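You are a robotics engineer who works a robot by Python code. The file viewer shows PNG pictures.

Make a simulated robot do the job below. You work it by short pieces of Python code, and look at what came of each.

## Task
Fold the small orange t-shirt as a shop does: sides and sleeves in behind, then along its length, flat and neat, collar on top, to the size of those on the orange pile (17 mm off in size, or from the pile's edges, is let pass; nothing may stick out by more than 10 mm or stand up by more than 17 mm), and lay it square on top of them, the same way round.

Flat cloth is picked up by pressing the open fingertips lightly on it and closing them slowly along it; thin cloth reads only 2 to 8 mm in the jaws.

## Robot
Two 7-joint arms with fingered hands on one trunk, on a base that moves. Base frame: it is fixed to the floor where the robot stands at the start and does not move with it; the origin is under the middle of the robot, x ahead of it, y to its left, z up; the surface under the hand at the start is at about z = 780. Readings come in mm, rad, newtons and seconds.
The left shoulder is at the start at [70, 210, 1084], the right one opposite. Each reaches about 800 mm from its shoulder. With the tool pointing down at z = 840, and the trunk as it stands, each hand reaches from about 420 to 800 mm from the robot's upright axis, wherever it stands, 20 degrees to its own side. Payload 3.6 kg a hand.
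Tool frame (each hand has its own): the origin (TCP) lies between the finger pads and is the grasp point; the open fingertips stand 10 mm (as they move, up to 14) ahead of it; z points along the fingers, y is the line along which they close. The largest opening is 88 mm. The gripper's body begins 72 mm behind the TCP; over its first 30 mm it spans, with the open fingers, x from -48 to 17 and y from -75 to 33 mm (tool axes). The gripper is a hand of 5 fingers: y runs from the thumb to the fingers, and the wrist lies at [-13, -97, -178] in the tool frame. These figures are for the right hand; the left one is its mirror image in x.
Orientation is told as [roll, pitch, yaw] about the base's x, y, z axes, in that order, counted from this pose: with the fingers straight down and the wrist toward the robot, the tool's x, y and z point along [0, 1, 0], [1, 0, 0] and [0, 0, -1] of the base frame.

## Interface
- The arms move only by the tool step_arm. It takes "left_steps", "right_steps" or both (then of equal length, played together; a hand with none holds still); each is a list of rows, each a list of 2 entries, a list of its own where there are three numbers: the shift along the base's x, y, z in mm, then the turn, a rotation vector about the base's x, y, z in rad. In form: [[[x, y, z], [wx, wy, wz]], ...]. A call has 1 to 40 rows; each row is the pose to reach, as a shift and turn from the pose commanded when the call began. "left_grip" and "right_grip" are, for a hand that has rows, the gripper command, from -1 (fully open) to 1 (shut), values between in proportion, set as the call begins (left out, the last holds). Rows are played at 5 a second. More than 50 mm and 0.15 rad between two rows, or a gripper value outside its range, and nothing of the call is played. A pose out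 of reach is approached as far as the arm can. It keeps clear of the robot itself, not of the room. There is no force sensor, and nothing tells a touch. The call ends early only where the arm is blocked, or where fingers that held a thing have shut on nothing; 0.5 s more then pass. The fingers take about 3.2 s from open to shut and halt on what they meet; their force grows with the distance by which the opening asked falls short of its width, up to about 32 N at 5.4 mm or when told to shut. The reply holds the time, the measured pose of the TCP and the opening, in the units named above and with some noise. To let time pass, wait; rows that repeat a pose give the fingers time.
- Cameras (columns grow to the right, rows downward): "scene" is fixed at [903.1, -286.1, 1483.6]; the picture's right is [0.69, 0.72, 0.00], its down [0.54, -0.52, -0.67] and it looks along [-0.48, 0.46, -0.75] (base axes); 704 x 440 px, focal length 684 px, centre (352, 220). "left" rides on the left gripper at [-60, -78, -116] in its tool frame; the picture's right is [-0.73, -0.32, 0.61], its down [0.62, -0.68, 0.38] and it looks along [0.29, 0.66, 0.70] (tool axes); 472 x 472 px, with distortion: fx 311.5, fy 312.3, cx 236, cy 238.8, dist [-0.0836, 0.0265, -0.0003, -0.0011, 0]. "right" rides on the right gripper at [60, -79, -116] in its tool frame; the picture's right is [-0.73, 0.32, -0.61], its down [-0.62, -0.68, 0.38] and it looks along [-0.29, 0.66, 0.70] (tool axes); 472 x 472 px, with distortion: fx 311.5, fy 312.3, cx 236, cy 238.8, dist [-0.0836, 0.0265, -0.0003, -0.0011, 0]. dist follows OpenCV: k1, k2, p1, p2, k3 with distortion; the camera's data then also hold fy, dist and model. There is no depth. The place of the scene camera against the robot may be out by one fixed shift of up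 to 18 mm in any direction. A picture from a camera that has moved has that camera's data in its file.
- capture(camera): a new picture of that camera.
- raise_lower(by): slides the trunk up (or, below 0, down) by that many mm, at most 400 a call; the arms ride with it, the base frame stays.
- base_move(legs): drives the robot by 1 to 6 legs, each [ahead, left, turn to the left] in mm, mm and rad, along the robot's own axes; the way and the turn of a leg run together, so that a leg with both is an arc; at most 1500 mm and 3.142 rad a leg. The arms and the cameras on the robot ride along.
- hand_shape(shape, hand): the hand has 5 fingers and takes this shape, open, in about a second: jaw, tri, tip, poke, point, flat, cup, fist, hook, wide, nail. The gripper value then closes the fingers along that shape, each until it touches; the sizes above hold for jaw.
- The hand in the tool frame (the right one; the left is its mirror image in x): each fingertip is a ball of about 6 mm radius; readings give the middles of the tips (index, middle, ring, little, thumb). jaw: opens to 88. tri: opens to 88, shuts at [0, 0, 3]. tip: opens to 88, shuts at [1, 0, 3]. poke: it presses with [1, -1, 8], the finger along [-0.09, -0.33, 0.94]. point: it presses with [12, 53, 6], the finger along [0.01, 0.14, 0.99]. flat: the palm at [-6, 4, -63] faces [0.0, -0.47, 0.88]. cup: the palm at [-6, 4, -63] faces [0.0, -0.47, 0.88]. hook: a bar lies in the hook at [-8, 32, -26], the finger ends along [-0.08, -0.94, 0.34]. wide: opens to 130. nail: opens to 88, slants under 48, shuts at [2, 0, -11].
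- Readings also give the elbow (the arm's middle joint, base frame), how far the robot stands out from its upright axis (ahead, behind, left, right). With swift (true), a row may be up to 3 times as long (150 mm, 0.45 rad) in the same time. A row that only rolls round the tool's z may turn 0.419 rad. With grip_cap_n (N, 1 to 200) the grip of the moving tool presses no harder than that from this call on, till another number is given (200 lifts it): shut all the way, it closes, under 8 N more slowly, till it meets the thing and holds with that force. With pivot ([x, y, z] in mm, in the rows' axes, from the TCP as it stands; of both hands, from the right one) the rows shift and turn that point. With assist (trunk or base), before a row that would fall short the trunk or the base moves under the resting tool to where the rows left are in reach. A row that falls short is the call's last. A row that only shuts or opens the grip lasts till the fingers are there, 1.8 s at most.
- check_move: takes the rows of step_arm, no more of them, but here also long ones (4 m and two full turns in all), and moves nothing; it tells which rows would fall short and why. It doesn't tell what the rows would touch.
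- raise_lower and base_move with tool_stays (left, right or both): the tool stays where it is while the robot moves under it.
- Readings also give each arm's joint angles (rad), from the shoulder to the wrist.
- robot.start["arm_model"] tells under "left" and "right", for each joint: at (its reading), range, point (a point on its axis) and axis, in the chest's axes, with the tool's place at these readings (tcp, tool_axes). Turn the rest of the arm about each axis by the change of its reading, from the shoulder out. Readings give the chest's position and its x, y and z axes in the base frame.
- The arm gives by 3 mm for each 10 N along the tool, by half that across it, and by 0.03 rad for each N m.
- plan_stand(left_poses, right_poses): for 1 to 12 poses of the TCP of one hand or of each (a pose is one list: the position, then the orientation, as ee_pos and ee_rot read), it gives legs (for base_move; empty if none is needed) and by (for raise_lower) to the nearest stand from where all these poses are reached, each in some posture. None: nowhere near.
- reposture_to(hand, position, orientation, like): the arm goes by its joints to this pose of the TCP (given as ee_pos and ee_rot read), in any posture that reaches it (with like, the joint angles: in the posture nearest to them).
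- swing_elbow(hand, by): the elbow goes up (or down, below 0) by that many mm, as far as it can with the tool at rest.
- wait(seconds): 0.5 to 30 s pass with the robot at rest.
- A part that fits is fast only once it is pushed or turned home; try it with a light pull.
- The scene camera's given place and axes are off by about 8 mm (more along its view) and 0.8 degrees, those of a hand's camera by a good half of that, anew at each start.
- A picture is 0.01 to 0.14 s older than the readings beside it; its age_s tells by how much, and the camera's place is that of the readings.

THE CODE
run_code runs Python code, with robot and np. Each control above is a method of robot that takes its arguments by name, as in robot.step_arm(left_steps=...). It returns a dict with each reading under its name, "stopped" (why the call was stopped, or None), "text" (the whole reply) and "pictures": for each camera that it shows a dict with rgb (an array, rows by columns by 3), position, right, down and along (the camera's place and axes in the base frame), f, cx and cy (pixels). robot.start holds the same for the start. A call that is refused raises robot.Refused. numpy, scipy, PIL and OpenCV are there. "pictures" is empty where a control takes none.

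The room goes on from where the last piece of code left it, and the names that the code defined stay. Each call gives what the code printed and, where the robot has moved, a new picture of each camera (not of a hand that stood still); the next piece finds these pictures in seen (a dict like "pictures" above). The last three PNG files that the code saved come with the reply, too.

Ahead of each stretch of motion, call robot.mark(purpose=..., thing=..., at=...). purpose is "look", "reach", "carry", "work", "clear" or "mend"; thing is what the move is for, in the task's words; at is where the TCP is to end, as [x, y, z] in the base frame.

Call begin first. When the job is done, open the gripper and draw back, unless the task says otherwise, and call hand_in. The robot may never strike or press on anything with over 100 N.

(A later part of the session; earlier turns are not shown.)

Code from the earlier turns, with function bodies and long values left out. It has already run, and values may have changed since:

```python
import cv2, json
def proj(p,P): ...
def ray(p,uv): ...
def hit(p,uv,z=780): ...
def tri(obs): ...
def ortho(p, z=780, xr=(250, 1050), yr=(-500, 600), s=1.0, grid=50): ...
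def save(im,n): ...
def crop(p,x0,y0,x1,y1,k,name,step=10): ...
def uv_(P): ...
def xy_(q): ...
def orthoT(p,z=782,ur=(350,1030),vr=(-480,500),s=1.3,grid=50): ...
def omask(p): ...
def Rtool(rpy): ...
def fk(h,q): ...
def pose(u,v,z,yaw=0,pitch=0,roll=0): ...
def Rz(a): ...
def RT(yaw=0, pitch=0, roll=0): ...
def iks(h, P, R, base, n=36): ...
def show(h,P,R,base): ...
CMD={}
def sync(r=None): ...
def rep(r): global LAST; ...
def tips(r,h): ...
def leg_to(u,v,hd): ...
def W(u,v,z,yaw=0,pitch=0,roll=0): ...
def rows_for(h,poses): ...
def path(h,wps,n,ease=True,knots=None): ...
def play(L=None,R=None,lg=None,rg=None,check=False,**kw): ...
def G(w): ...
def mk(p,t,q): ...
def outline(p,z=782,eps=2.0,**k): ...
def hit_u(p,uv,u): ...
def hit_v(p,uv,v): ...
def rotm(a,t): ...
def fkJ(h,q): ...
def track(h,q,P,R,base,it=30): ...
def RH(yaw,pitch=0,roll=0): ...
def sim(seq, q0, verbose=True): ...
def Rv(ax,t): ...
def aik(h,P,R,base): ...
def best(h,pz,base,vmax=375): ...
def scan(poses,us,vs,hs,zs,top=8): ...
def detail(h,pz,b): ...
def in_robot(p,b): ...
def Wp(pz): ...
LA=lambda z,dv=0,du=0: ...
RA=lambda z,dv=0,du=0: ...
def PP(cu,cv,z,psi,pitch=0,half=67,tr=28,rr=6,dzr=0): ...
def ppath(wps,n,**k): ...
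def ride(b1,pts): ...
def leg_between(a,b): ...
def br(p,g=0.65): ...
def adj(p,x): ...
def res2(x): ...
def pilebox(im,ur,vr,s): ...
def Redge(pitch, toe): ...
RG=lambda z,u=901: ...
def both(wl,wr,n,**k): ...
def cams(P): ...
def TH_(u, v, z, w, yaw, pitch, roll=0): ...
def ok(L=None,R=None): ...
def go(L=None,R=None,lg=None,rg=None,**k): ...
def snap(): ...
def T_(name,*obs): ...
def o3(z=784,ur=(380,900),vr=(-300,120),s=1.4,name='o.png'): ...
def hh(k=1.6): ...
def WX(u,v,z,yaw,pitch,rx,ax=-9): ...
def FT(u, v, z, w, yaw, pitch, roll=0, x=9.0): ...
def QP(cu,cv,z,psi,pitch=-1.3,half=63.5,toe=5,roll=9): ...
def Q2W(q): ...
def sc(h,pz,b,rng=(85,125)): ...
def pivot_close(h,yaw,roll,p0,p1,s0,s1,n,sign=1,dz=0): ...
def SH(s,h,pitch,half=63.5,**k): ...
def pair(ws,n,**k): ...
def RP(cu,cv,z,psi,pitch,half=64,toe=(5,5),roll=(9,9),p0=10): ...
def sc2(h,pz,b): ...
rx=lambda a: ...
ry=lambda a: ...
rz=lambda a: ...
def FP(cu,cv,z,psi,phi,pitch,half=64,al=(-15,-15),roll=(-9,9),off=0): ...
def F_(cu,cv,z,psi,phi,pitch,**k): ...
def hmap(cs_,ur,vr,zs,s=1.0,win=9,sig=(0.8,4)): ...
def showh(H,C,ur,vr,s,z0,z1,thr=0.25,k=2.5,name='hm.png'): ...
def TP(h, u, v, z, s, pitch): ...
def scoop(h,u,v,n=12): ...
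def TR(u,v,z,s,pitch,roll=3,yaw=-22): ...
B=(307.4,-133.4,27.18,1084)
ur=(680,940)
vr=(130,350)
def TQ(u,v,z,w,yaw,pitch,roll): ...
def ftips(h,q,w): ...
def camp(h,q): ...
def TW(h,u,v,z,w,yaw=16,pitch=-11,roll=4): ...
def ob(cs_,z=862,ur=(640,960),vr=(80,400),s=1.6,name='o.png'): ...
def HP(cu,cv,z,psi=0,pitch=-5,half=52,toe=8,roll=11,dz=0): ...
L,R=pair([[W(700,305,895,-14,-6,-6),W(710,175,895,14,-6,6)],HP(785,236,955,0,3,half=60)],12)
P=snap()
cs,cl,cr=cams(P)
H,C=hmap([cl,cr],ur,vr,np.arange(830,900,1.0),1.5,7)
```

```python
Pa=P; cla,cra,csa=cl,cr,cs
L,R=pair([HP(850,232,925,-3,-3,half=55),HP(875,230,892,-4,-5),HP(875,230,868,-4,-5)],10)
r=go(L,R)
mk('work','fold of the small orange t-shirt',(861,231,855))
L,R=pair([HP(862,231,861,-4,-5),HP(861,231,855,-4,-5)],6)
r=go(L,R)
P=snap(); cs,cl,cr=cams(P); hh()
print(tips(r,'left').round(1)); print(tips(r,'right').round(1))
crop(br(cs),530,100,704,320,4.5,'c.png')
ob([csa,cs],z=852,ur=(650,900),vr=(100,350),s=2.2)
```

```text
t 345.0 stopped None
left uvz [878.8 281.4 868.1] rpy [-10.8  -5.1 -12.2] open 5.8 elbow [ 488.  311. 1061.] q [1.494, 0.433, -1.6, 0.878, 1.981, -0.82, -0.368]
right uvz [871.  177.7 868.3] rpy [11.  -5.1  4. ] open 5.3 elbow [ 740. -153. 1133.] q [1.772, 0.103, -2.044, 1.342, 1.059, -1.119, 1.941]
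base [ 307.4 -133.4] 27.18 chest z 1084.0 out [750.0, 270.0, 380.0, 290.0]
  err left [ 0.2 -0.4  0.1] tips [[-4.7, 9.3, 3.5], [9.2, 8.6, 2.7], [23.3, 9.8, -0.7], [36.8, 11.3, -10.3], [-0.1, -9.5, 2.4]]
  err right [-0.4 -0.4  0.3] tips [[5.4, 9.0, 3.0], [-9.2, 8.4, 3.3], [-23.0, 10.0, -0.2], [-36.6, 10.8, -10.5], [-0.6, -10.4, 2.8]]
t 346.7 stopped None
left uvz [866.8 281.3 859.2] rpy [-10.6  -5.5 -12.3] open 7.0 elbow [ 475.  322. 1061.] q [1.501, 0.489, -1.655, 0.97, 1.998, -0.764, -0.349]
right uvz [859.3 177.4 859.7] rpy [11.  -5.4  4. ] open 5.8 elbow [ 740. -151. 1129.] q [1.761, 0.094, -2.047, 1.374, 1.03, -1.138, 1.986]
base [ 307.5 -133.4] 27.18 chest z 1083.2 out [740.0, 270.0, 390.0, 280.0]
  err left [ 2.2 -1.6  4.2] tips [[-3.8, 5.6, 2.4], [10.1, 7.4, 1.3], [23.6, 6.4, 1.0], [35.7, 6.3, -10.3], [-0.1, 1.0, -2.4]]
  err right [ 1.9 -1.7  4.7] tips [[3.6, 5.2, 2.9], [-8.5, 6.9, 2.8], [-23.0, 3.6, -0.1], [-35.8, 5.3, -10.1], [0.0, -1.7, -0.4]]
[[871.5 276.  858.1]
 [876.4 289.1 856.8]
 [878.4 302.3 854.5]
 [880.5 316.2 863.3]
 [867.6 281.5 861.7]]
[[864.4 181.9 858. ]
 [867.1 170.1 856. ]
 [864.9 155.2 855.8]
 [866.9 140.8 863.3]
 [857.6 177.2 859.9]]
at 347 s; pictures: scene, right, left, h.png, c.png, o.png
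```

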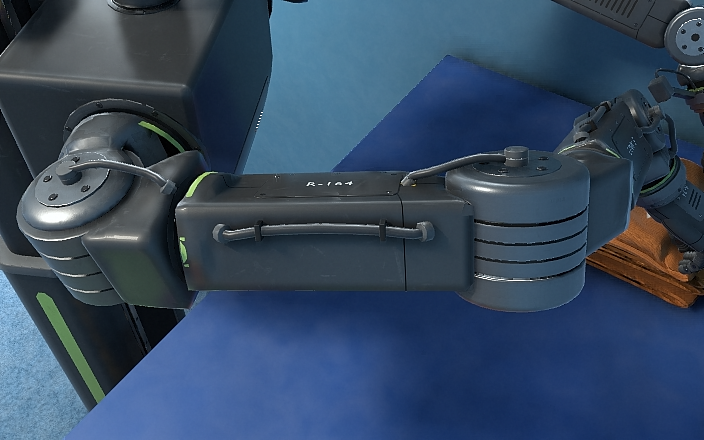

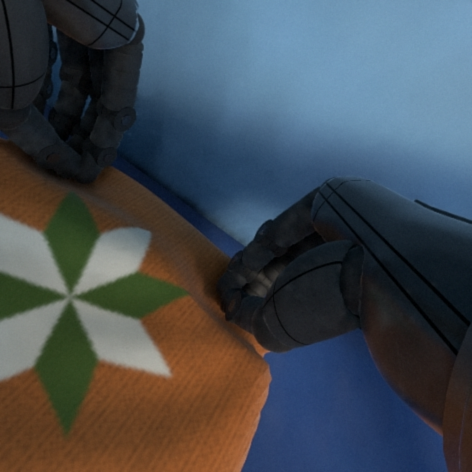

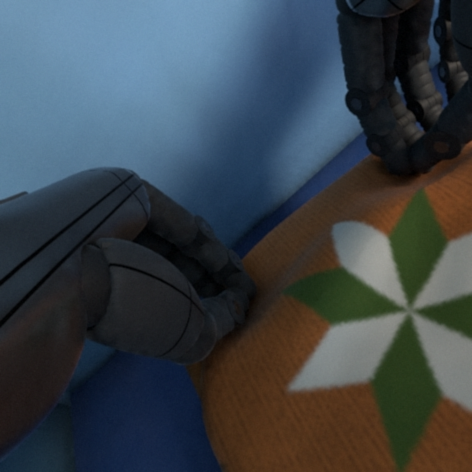

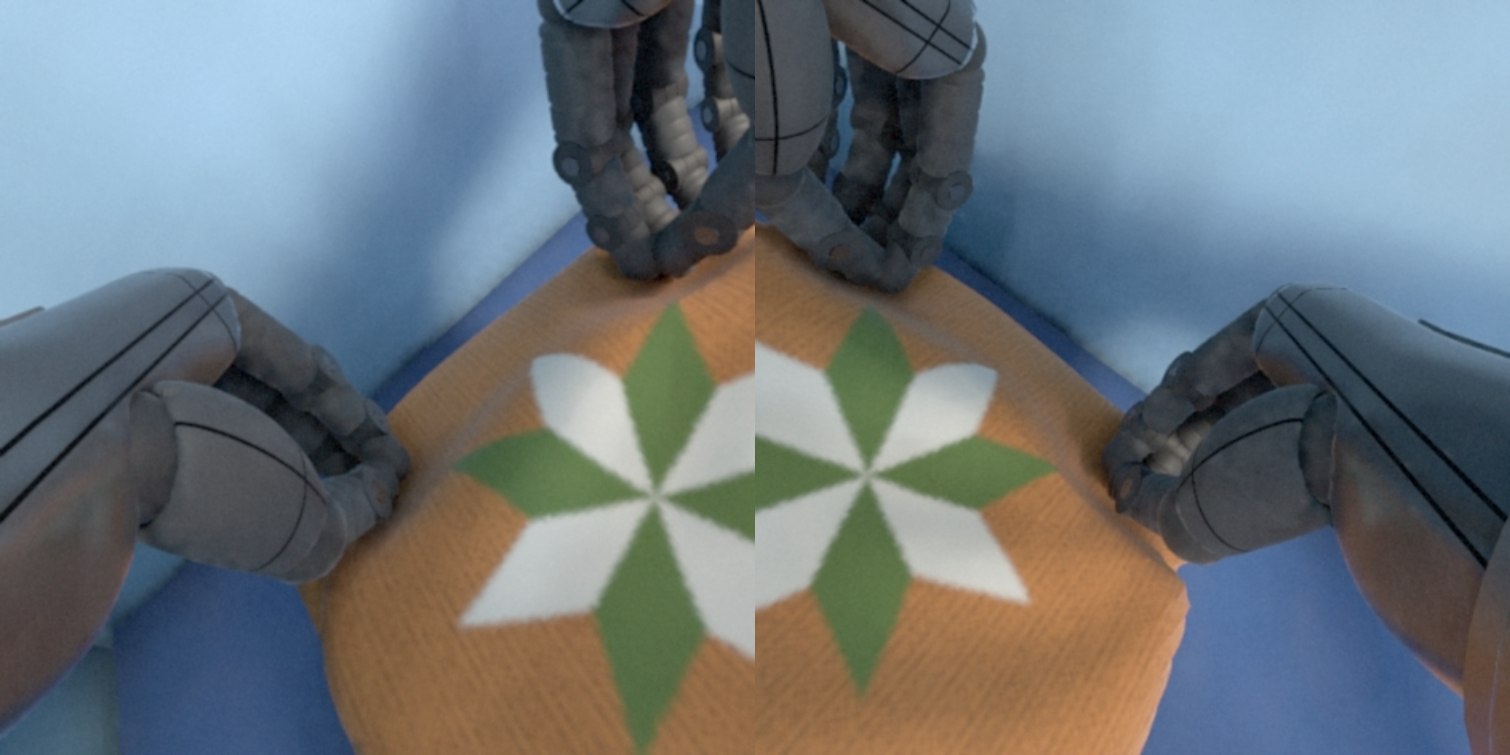

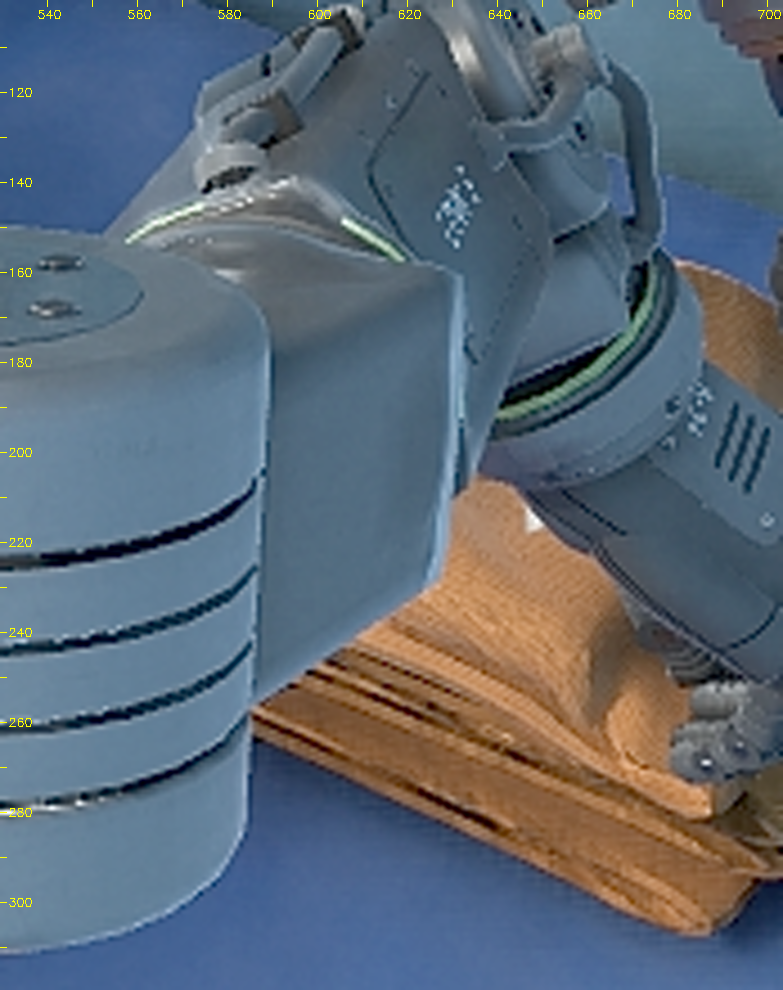

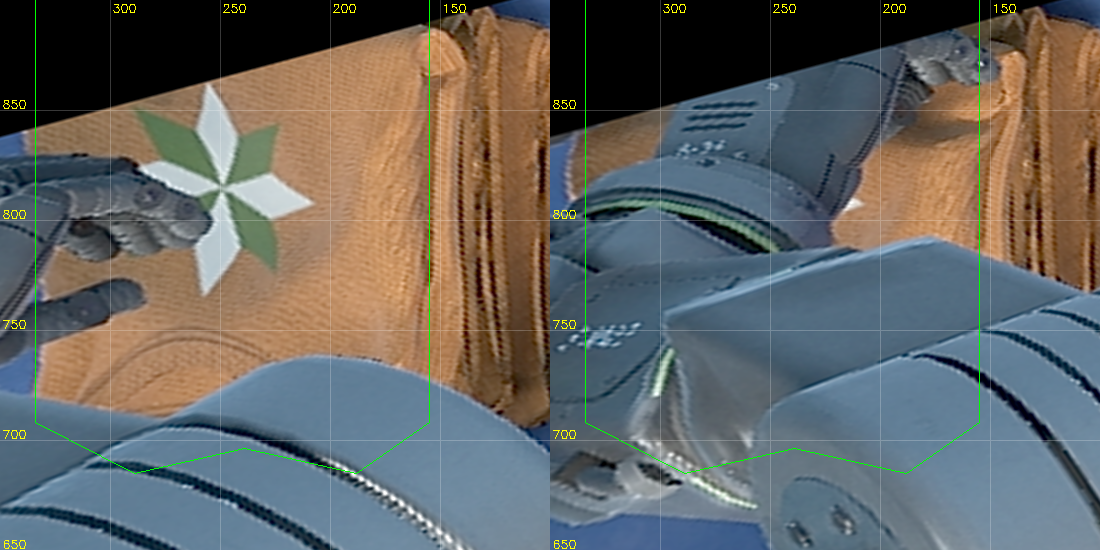

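```python
P=snap(); cs,cl,cr=cams(P)
print(uv_(cl['position']).round(1),uv_(cr['position']).round(1))
for h,c in (('left',cl),('right',cr)):
    p,Rm=CMD[h]; print(h,'cam minus commanded',uv_(P[h]['position']-(p+Rm@np.array([-60 if h=='left' else 60,-78.5,-116]))).round(1))
T_('star c',(cl,(409.5,309)),(cr,(70,296)))
T_('green L',(cl,(284,292)),(cr,(72,190)))
T_('green R',(cl,(421,187)),(cr,(188,292)))
for z in (852,858,864): print(z,uv_(hit(cl,np.array([[243,258.],[280,214],[330,180],[370,157]]),z)).round(0).tolist(),uv_(hit(cr,np.array([[117,167.],[160,198],[200,233],[228,257]]),z)).round(0).tolist())
print(uv_(hit(cs,np.array([[689,279.],[680,279],[695,275]]),842)).round(0))
ur2=(760,920)
H,C=hmap([cl,cr],ur2,vr,np.arange(840,905,1.0),1.5,7); showh(H,C,ur2,vr,1.5,835,895)
```

```text
[776.2 262.1 972.8] [764.3 209.1 981.1]
left cam minus commanded [ 0.2 -1.4  2.8]
right cam minus commanded [ 0.8 -3.3  4.1]
star c [813.3 235.3 865. ] [[-0.5, -0.6], [-0.5, 0.5]]
green L [844.  262.3 876.6] [[-0.9, -1.3], [-1.0, 1.0]]
green R [836.7 200.2 876.5] [[0.2, 0.2], [0.2, -0.2]]
852 [[895.0, 267.0, 852.0], [901.0, 235.0, 852.0], [894.0, 203.0, 852.0], [887.0, 180.0, 852.0]] [[896.0, 271.0, 852.0], [896.0, 241.0, 852.0], [892.0, 210.0, 852.0], [889.0, 189.0, 852.0]]
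858 [[889.0, 267.0, 858.0], [895.0, 237.0, 858.0], [888.0, 206.0, 858.0], [881.0, 184.0, 858.0]] [[890.0, 268.0, 858.0], [890.0, 239.0, 858.0], [886.0, 210.0, 858.0], [883.0, 190.0, 858.0]]
864 [[883.0, 266.0, 864.0], [888.0, 238.0, 864.0], [883.0, 209.0, 864.0], [876.0, 188.0, 864.0]] [[884.0, 266.0, 864.0], [884.0, 238.0, 864.0], [880.0, 210.0, 864.0], [877.0, 191.0, 864.0]]
[[879. 151. 842.]
 [870. 145. 842.]
 [883. 161. 842.]]
at 347 s; pictures: hm.png
```

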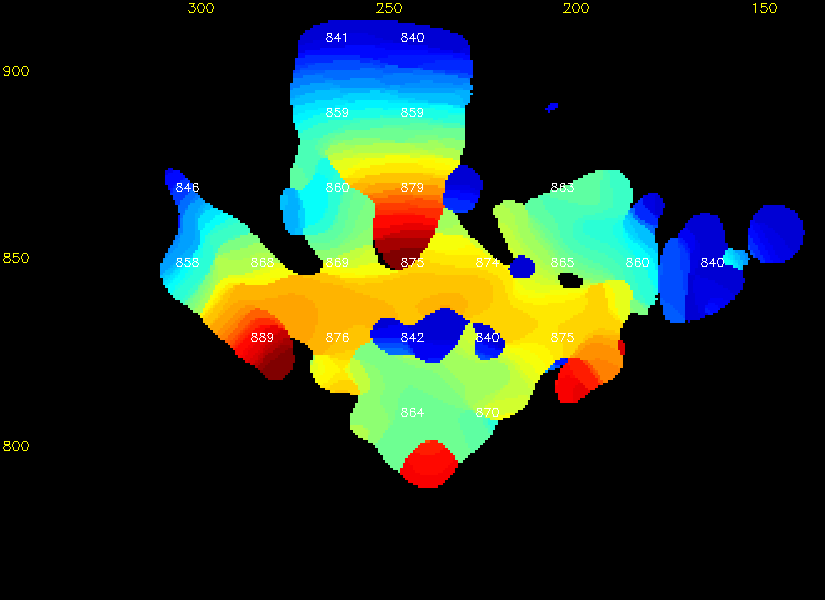

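```python
Pa=P; cla,cra,csa=cl,cr,cs
mk('work','small orange t-shirt',(882,241,857))
L,R=pair([HP(864,231,857,-4,-5),HP(882,241,857,0,-5)],8)
r=go(L,R)
P=snap(); cs,cl,cr=cams(P); hh()
print(tips(r,'left').round(1)); print(tips(r,'right').round(1))
save(np.hstack([cv2.resize(br(c)['rgb'][180:330,530:704],None,fx=4.5,fy=4.5,interpolation=cv2.INTER_CUBIC) for c in (csa,cs)]),'c.png')
ob([cl,cr],z=858,ur=(750,950),vr=(120,360),s=2.5)
```

```text
t 348.8 stopped None
left uvz [881.3 291.2 859.5] rpy [-10.9  -5.1  -8. ] open 3.7 elbow [ 489.  310. 1059.] q [1.496, 0.426, -1.648, 0.852, 1.99, -0.771, -0.319]
right uvz [880.6 187.  860.6] rpy [10.9 -4.9  7.8] open 2.6 elbow [ 740. -149. 1119.] q [1.73, 0.091, -2.028, 1.257, 1.056, -1.047, 1.833]
base [ 307.4 -133.4] 27.18 chest z 1083.0 out [750.0, 270.0, 380.0, 290.0]
  err left [-0.7 -1.8  2.5] tips [[-4.7, 7.3, 2.7], [9.2, 5.8, 2.9], [23.5, 2.6, -0.6], [35.8, 2.5, -10.4], [-2.9, -6.6, 2.0]]
  err right [-1.4 -2.   3.6] tips [[4.6, 5.9, 2.2], [-8.5, 3.7, 3.0], [-23.0, 3.6, -0.1], [-35.2, 3.0, -9.9], [-1.2, -8.8, 2.5]]
[[887.9 285.1 858.4]
 [888.6 298.8 855.4]
 [887.4 313.8 855.9]
 [888.6 327.7 863.2]
 [874.4 289.  857.5]]
[[885.9 192.7 859.8]
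 [885.7 179.8 856.4]
 [887.6 165.1 856.7]
 [888.3 151.3 863.9]
 [872.3 185.1 857.2]]
at 349 s; pictures: scene, right, left, h.png, c.png, o.png
```

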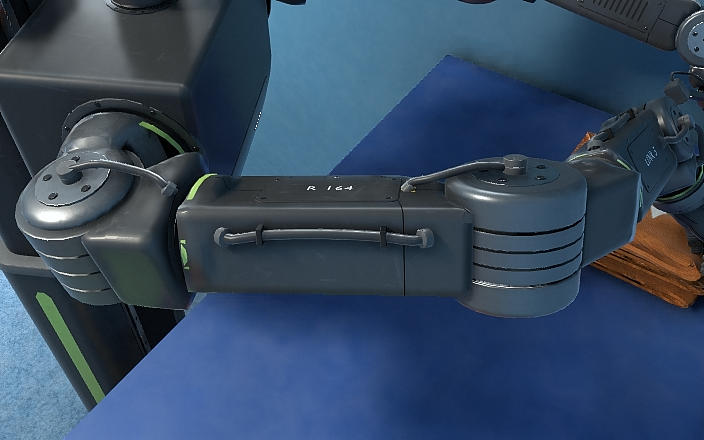

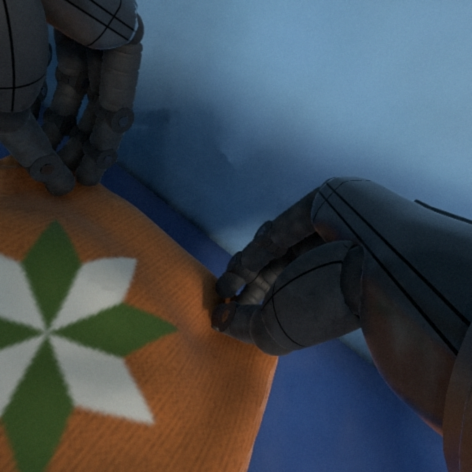

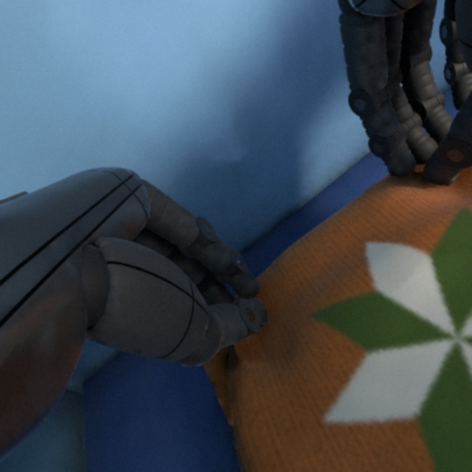

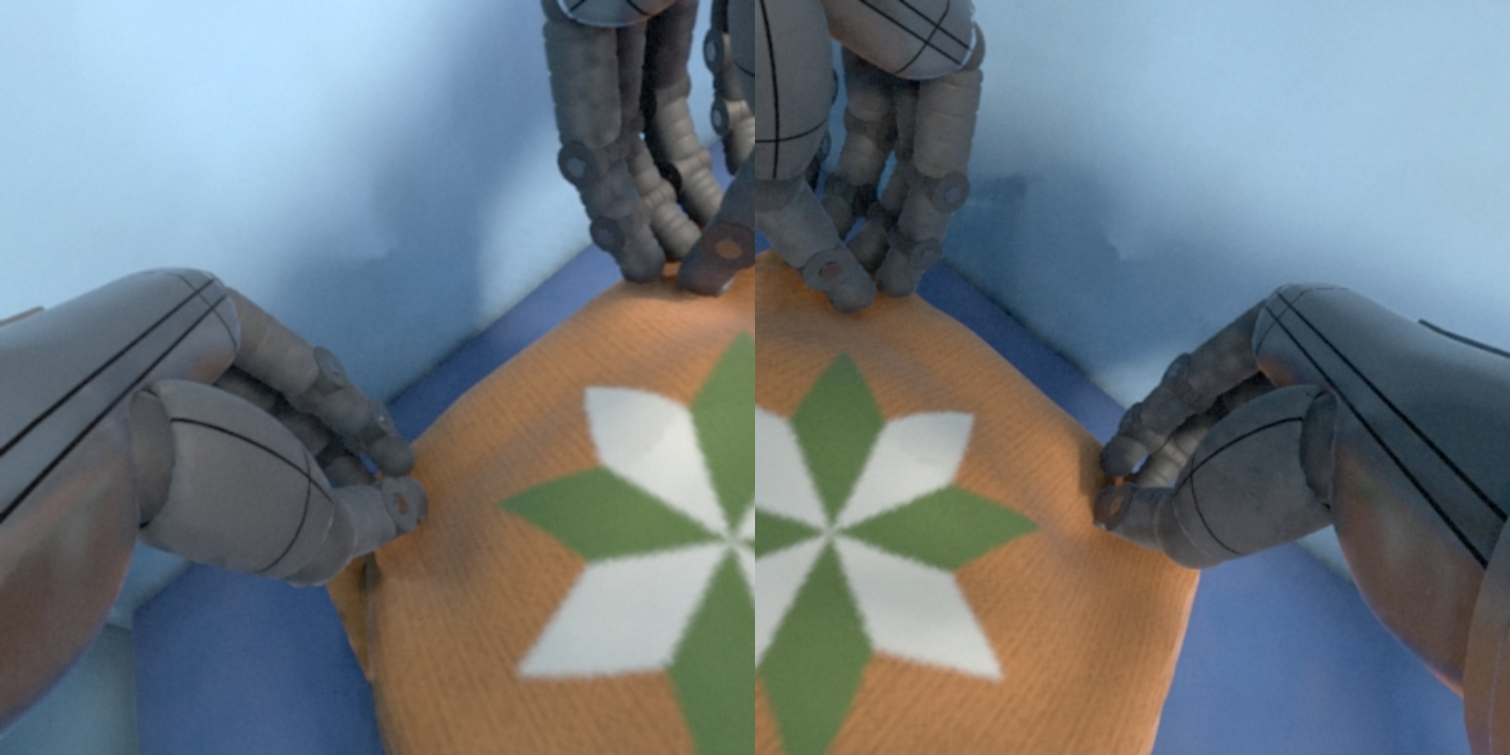

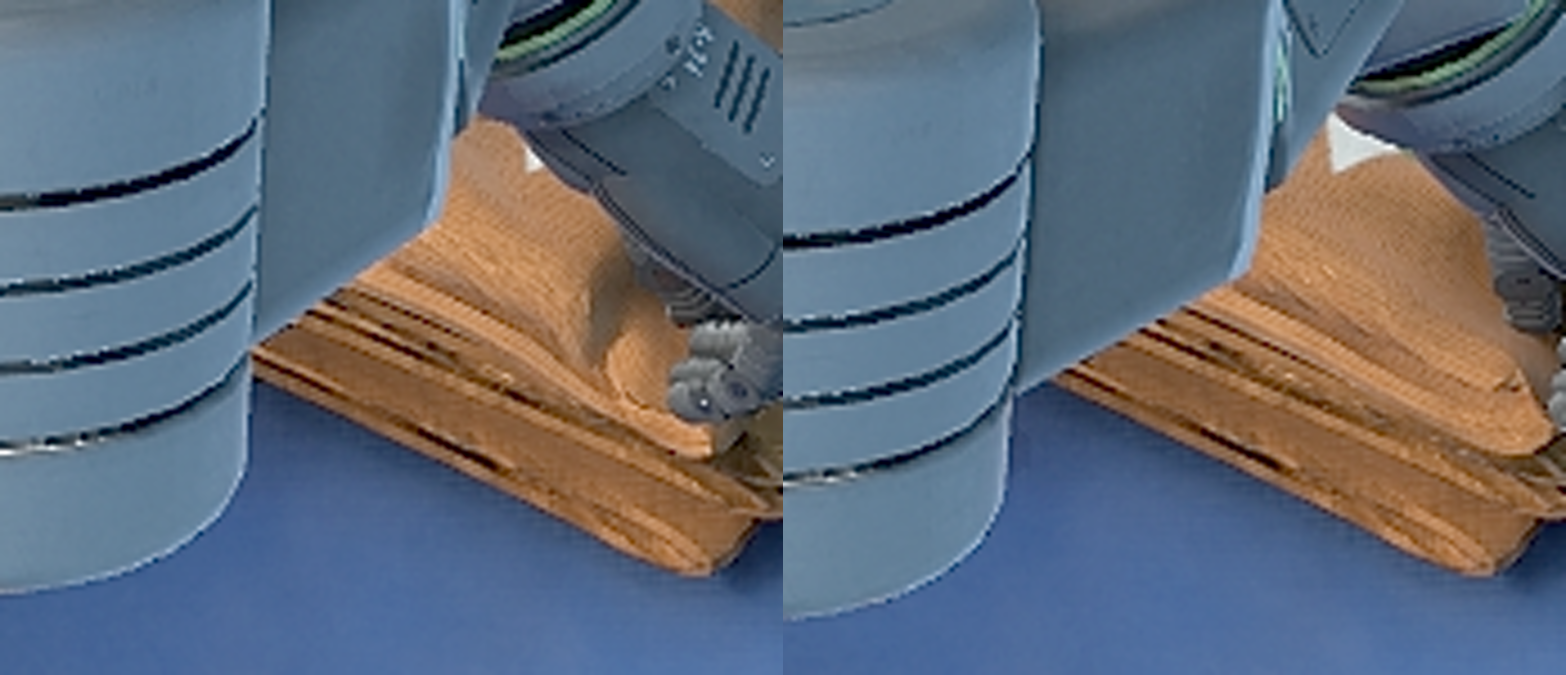

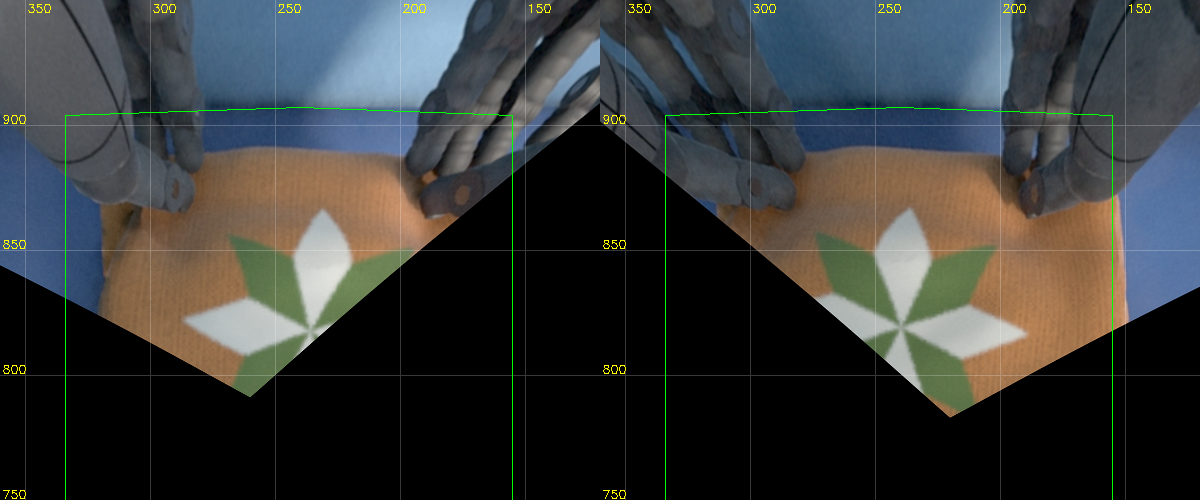

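```python
mk('reach','fold of the small orange t-shirt',(886,233,852))
L=path('left',[W(876,295,895,-8,-5,-11),W(790,315,945,-8,0,-11),W(715,318,950,-6,3,-10)],12)
R=path('right',[W(880,190,890,6,-3,9),W(882,205,900,3,2,6),W(886,232,897,0,6,3)],12,knots=[0,0.25,0.6,1])
r=go(L,R,G(30),G(32))
P=snap(); cs,cl,cr=cams(P); hh()
print(tips(r,'right').round(1))
ob([cl,cr,cs],z=860)
H,C=hmap([cl,cr],ur,vr,np.arange(830,900,1.0),1.5,7); showh(H,C,ur,vr,1.5,835,895)
```

```text
t 351.8 stopped None
left uvz [715.4 317.5 950. ] rpy [-10.1   2.7  -6.1] open 28.6 elbow [ 338.  387. 1129.] q [1.831, 0.974, -1.791, 1.63, 1.841, -0.949, 0.08]
right uvz [886.7 233.5 896.5] rpy [3.  6.4 0. ] open 31.6 elbow [ 647.  -37. 1087.] q [1.597, -0.38, -1.765, 0.241, 1.304, -1.269, 1.189]
base [ 307.4 -133.4] 27.18 chest z 1084.6 out [730.0, 270.0, 520.0, 280.0]
  err left [ 0.4 -0.5  0. ] tips [[-4.9, 20.7, 3.1], [8.6, 21.0, 3.6], [23.1, 22.0, -0.1], [35.1, 22.6, -10.9], [0.8, -22.0, 2.9]]
  err right [ 0.7  1.5 -0.5] tips [[5.0, 21.1, 1.6], [-9.1, 21.8, 3.5], [-23.2, 21.5, 0.4], [-35.4, 24.2, -10.7], [0.2, -22.7, 2.1]]
[[907.5 238.6 892.8]
 [907.9 224.6 890.1]
 [907.9 210.3 892.5]
 [911.7 197.6 902.6]
 [863.9 233.8 897. ]]
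at 352 s; pictures: scene, right, left, h.png, o.png, hm.png
```

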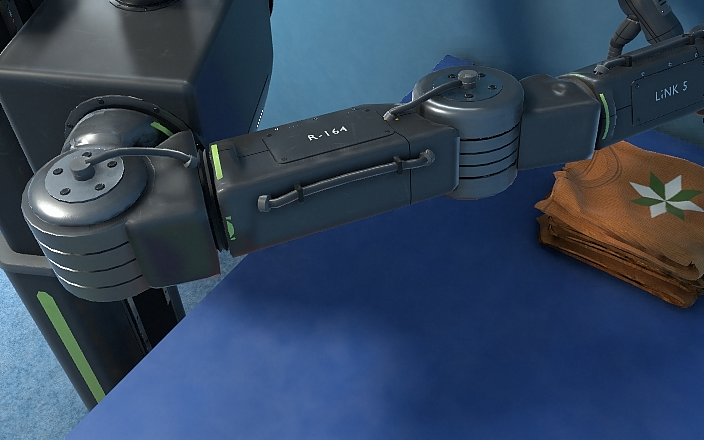

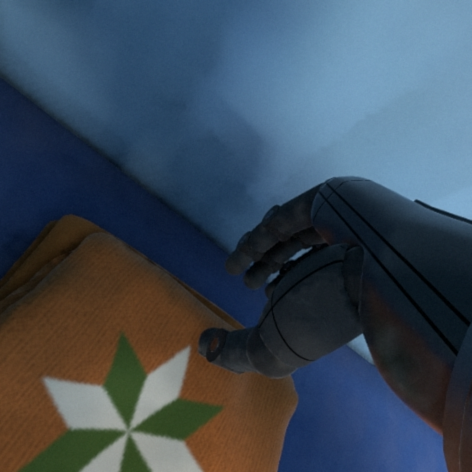

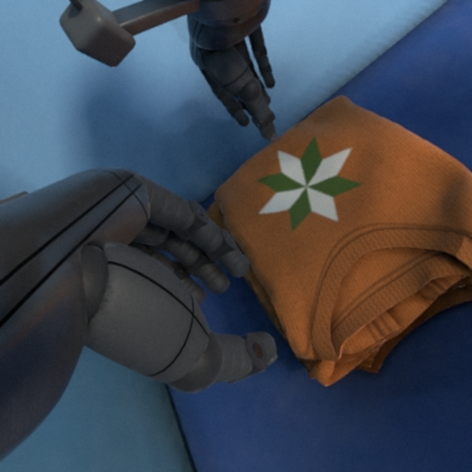

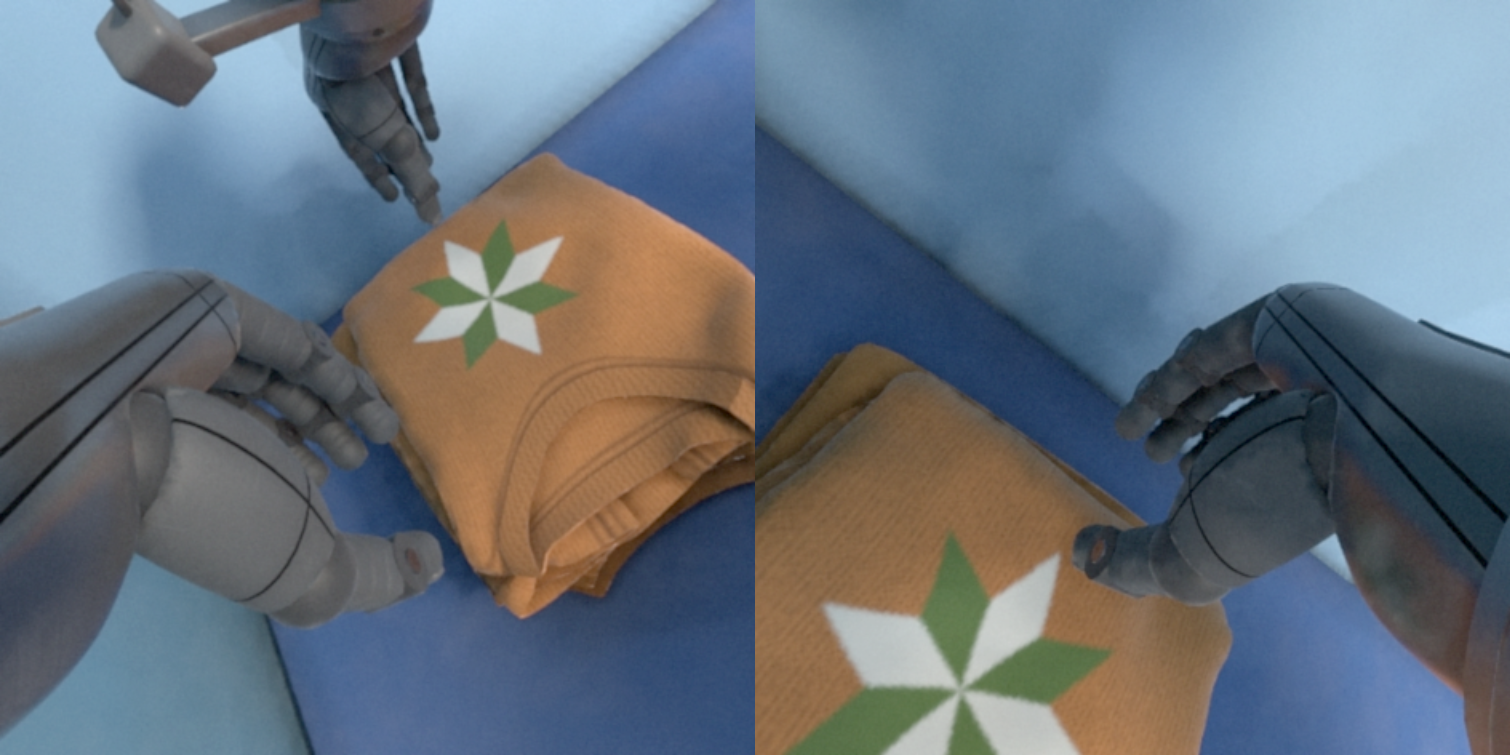

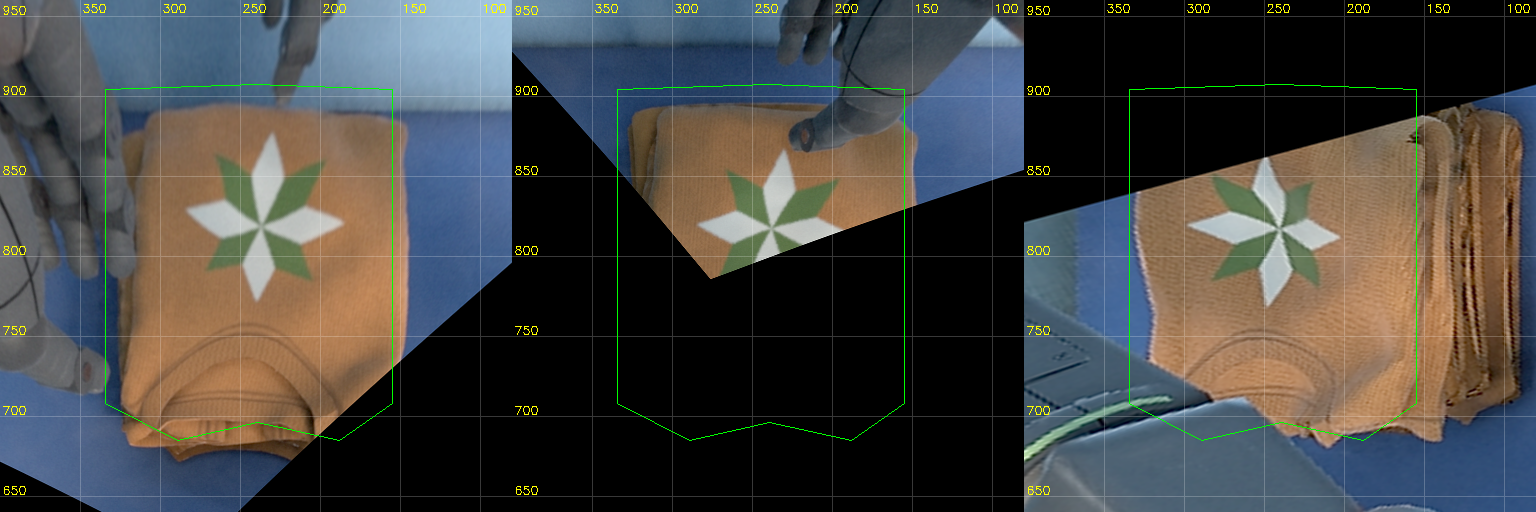

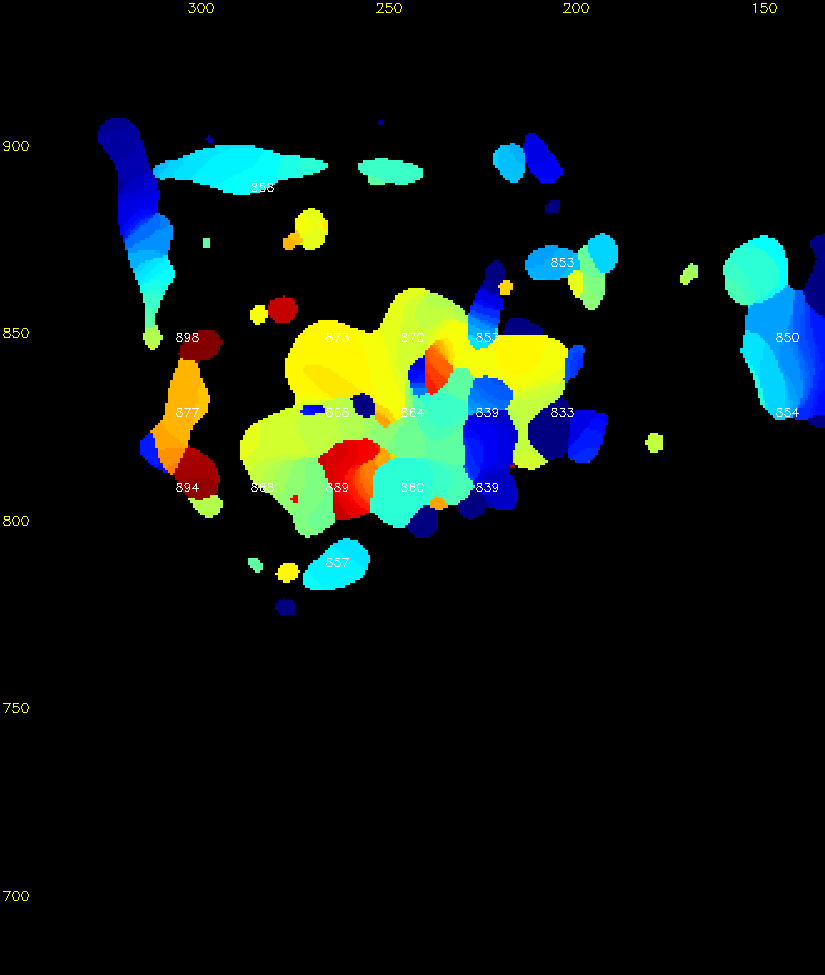

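```python
for u,v,z,yw,pt,ro in ((884,231,852,0,8,3),(884,231,852,6,8,11),(884,231,852,12,8,9),(872,231,855,8,4,10),(897,239,868,8,-4,10),(900,240,858,8,-5,10)):
    q=(np.array([u,v,z],float),RT(yw,pt,ro)); print(u,v,z,yw,pt,ro, ftips('right',q,32).round(0).tolist()); detail('right',q,B)
for z in (846,852,858): print(z,uv_(hit(cr,np.array([[97,232.],[135,252],[175,279],[205,305],[294,392]]),z)).round(0).tolist())
print('pile far',uv_(hit(cr,np.array([[68,214.],[190,287],[240,326]]),832)).round(0).tolist())
T_('star c',(cl,(306.5,186)),(cr,(129,431)))
T_('star far',(cl,(278,150)),(cr,(191,345)))
crop(br(cs),530,100,704,320,4.5,'c.png')
```

```text
884 231 852 0 8 3 [[905.0, 236.0, 846.0], [905.0, 221.0, 845.0], [906.0, 208.0, 848.0], [908.0, 194.0, 857.0], [861.0, 231.0, 853.0]]
   right OUT
884 231 852 6 8 11 [[905.0, 239.0, 847.0], [906.0, 224.0, 844.0], [907.0, 211.0, 845.0], [911.0, 196.0, 852.0], [862.0, 229.0, 853.0]]
   right d=587 best 0.25@90 ok (np.int64(50), np.int64(140)) m110 0.23 q110 [ 1.6 -0.2 -1.9  0.6  1.4 -1.   1.4] 
884 231 852 12 8 9 [[904.0, 241.0, 846.0], [907.0, 226.0, 844.0], [910.0, 213.0, 845.0], [915.0, 199.0, 853.0], [862.0, 227.0, 853.0]]
   right d=589 best 0.24@90 ok (np.int64(30), np.int64(140)) m110 0.22 q110 [ 1.6 -0.2 -1.9  0.6  1.5 -1.   1.2] 
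872 231 855 8 4 10 [[893.0, 239.0, 851.0], [895.0, 225.0, 848.0], [897.0, 212.0, 849.0], [900.0, 197.0, 857.0], [850.0, 228.0, 855.0]]
   right d=573 best 0.30@105 ok (np.int64(65), np.int64(145)) m110 0.29 q110 [ 1.6 -0.1 -1.9  0.8  1.3 -1.1  1.5] 
897 239 868 8 -4 10 [[918.0, 248.0, 867.0], [920.0, 233.0, 865.0], [922.0, 220.0, 866.0], [925.0, 205.0, 874.0], [875.0, 236.0, 864.0]]
   right d=577 best 0.28@95 ok (np.int64(25), np.int64(145)) m110 0.26 q110 [ 1.6 -0.1 -1.9  0.7  1.2 -1.   1.5] 
900 240 858 8 -5 10 [[921.0, 249.0, 858.0], [923.0, 234.0, 855.0], [925.0, 221.0, 856.0], [928.0, 206.0, 864.0], [878.0, 237.0, 854.0]]
   right d=579 best 0.28@85 ok (np.int64(25), np.int64(140)) m110 0.25 q110 [ 1.6 -0.2 -1.9  0.7  1.1 -1.   1.5] 
846 [[896.0, 308.0, 846.0], [900.0, 284.0, 846.0], [901.0, 254.0, 846.0], [898.0, 228.0, 846.0], [882.0, 140.0, 846.0]]
852 [[893.0, 308.0, 852.0], [897.0, 284.0, 852.0], [898.0, 255.0, 852.0], [895.0, 230.0, 852.0], [880.0, 145.0, 852.0]]
858 [[891.0, 307.0, 858.0], [894.0, 284.0, 858.0], [895.0, 257.0, 858.0], [893.0, 232.0, 858.0], [878.0, 150.0, 858.0]]
pile far [[900.0, 330.0, 832.0], [908.0, 240.0, 832.0], [906.0, 192.0, 832.0]]
star c [817.6 237.4 860.8] [[-0.4, 0.6], [1.1, 0.5]]
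star far [864.4 233.1 871.4] [[-0.3, 0.5], [0.9, 0.4]]
at 352 s; pictures: c.png
```

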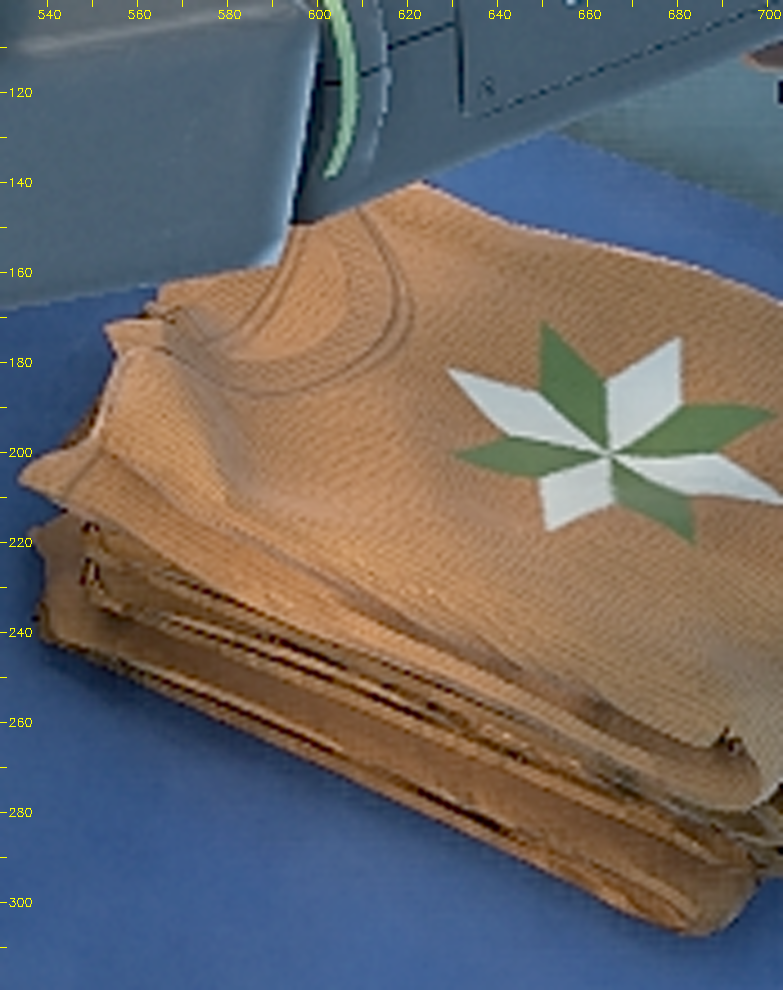

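```python
Pa=P; cla,cra,csa=cl,cr,cs
R=path('right',[W(886,231,875,6,7,11),W(885,231,852,6,7,11)],7)
r=go(None,R)
print(tips(r,'right').round(1))
P=snap(); cs,cl,cr=cams(P); im1=br(cr)['rgb']
R=path('right',[W(875,230,854,7,4,11)],5,ease=False); R=R+[R[-1]]
r=go(None,R,None,1)
print(tips(r,'right').round(1))
P=snap(); cs,cl,cr=cams(P)
save(cv2.resize(np.hstack([im1,br(cr)['rgb']]),None,fx=1.6,fy=1.6),'h.png')
crop(br(cl),180,60,472,400,3,'a.png')
```

```text
t 353.8 stopped None
left uvz [715.  317.2 949.8] rpy [-10.    2.8  -6.2] open 28.6 elbow [ 338.  387. 1127.] q [1.831, 0.974, -1.789, 1.627, 1.845, -0.953, 0.077]
right uvz [884.8 231.  854.2] rpy [11.1  7.   5.9] open 32.1 elbow [ 711.  -98. 1066.] q [1.525, -0.094, -1.672, 0.744, 1.141, -1.152, 1.407]
base [ 307.4 -133.4] 27.18 chest z 1082.9 out [730.0, 270.0, 520.0, 270.0]
  err left [-0.  -0.8 -0.2] tips [[-4.9, 20.7, 3.1], [8.6, 21.0, 3.6], [23.1, 22.0, -0.1], [35.1, 22.6, -10.9], [0.8, -22.0, 2.9]]
  err right [-0.2  0.   2.2] tips [[5.0, 21.1, 1.6], [-9.1, 21.8, 3.5], [-23.2, 21.5, 0.4], [-35.4, 24.2, -10.7], [1.0, -22.8, 3.1]]
[[905.  238.3 851. ]
 [906.6 225.  846.4]
 [907.8 210.6 846.8]
 [913.  196.9 854.9]
 [861.8 230.2 854.1]]
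t 355.5 stopped None
left uvz [715.1 317.6 949.4] rpy [-10.1   2.8  -6.2] open 28.6 elbow [ 338.  387. 1127.] q [1.831, 0.972, -1.789, 1.625, 1.845, -0.955, 0.077]
right uvz [875.1 230.8 856.6] rpy [11.1  4.2  7. ] open 9.4 elbow [ 718. -109. 1069.] q [1.539, -0.051, -1.7, 0.881, 1.079, -1.161, 1.501]
base [ 307.4 -133.4] 27.18 chest z 1082.8 out [720.0, 270.0, 520.0, 270.0]
  err left [ 0.1 -0.4 -0.6] tips [[-4.9, 20.7, 3.1], [8.6, 21.0, 3.6], [23.1, 22.0, -0.1], [35.1, 22.6, -10.9], [0.8, -22.0, 2.9]]
  err right [0.1 0.8 2.6] tips [[5.2, 3.3, 3.2], [-9.2, 19.5, 3.0], [-22.2, 15.1, 0.5], [-35.3, 3.7, -10.0], [-0.4, -11.9, 2.8]]
[[877.5 236.8 854.2]
 [895.  224.7 850.5]
 [892.3 211.1 850.7]
 [883.4 195.  859.3]
 [863.  229.5 854.7]]
at 356 s; pictures: scene, right, h.png, a.png
```

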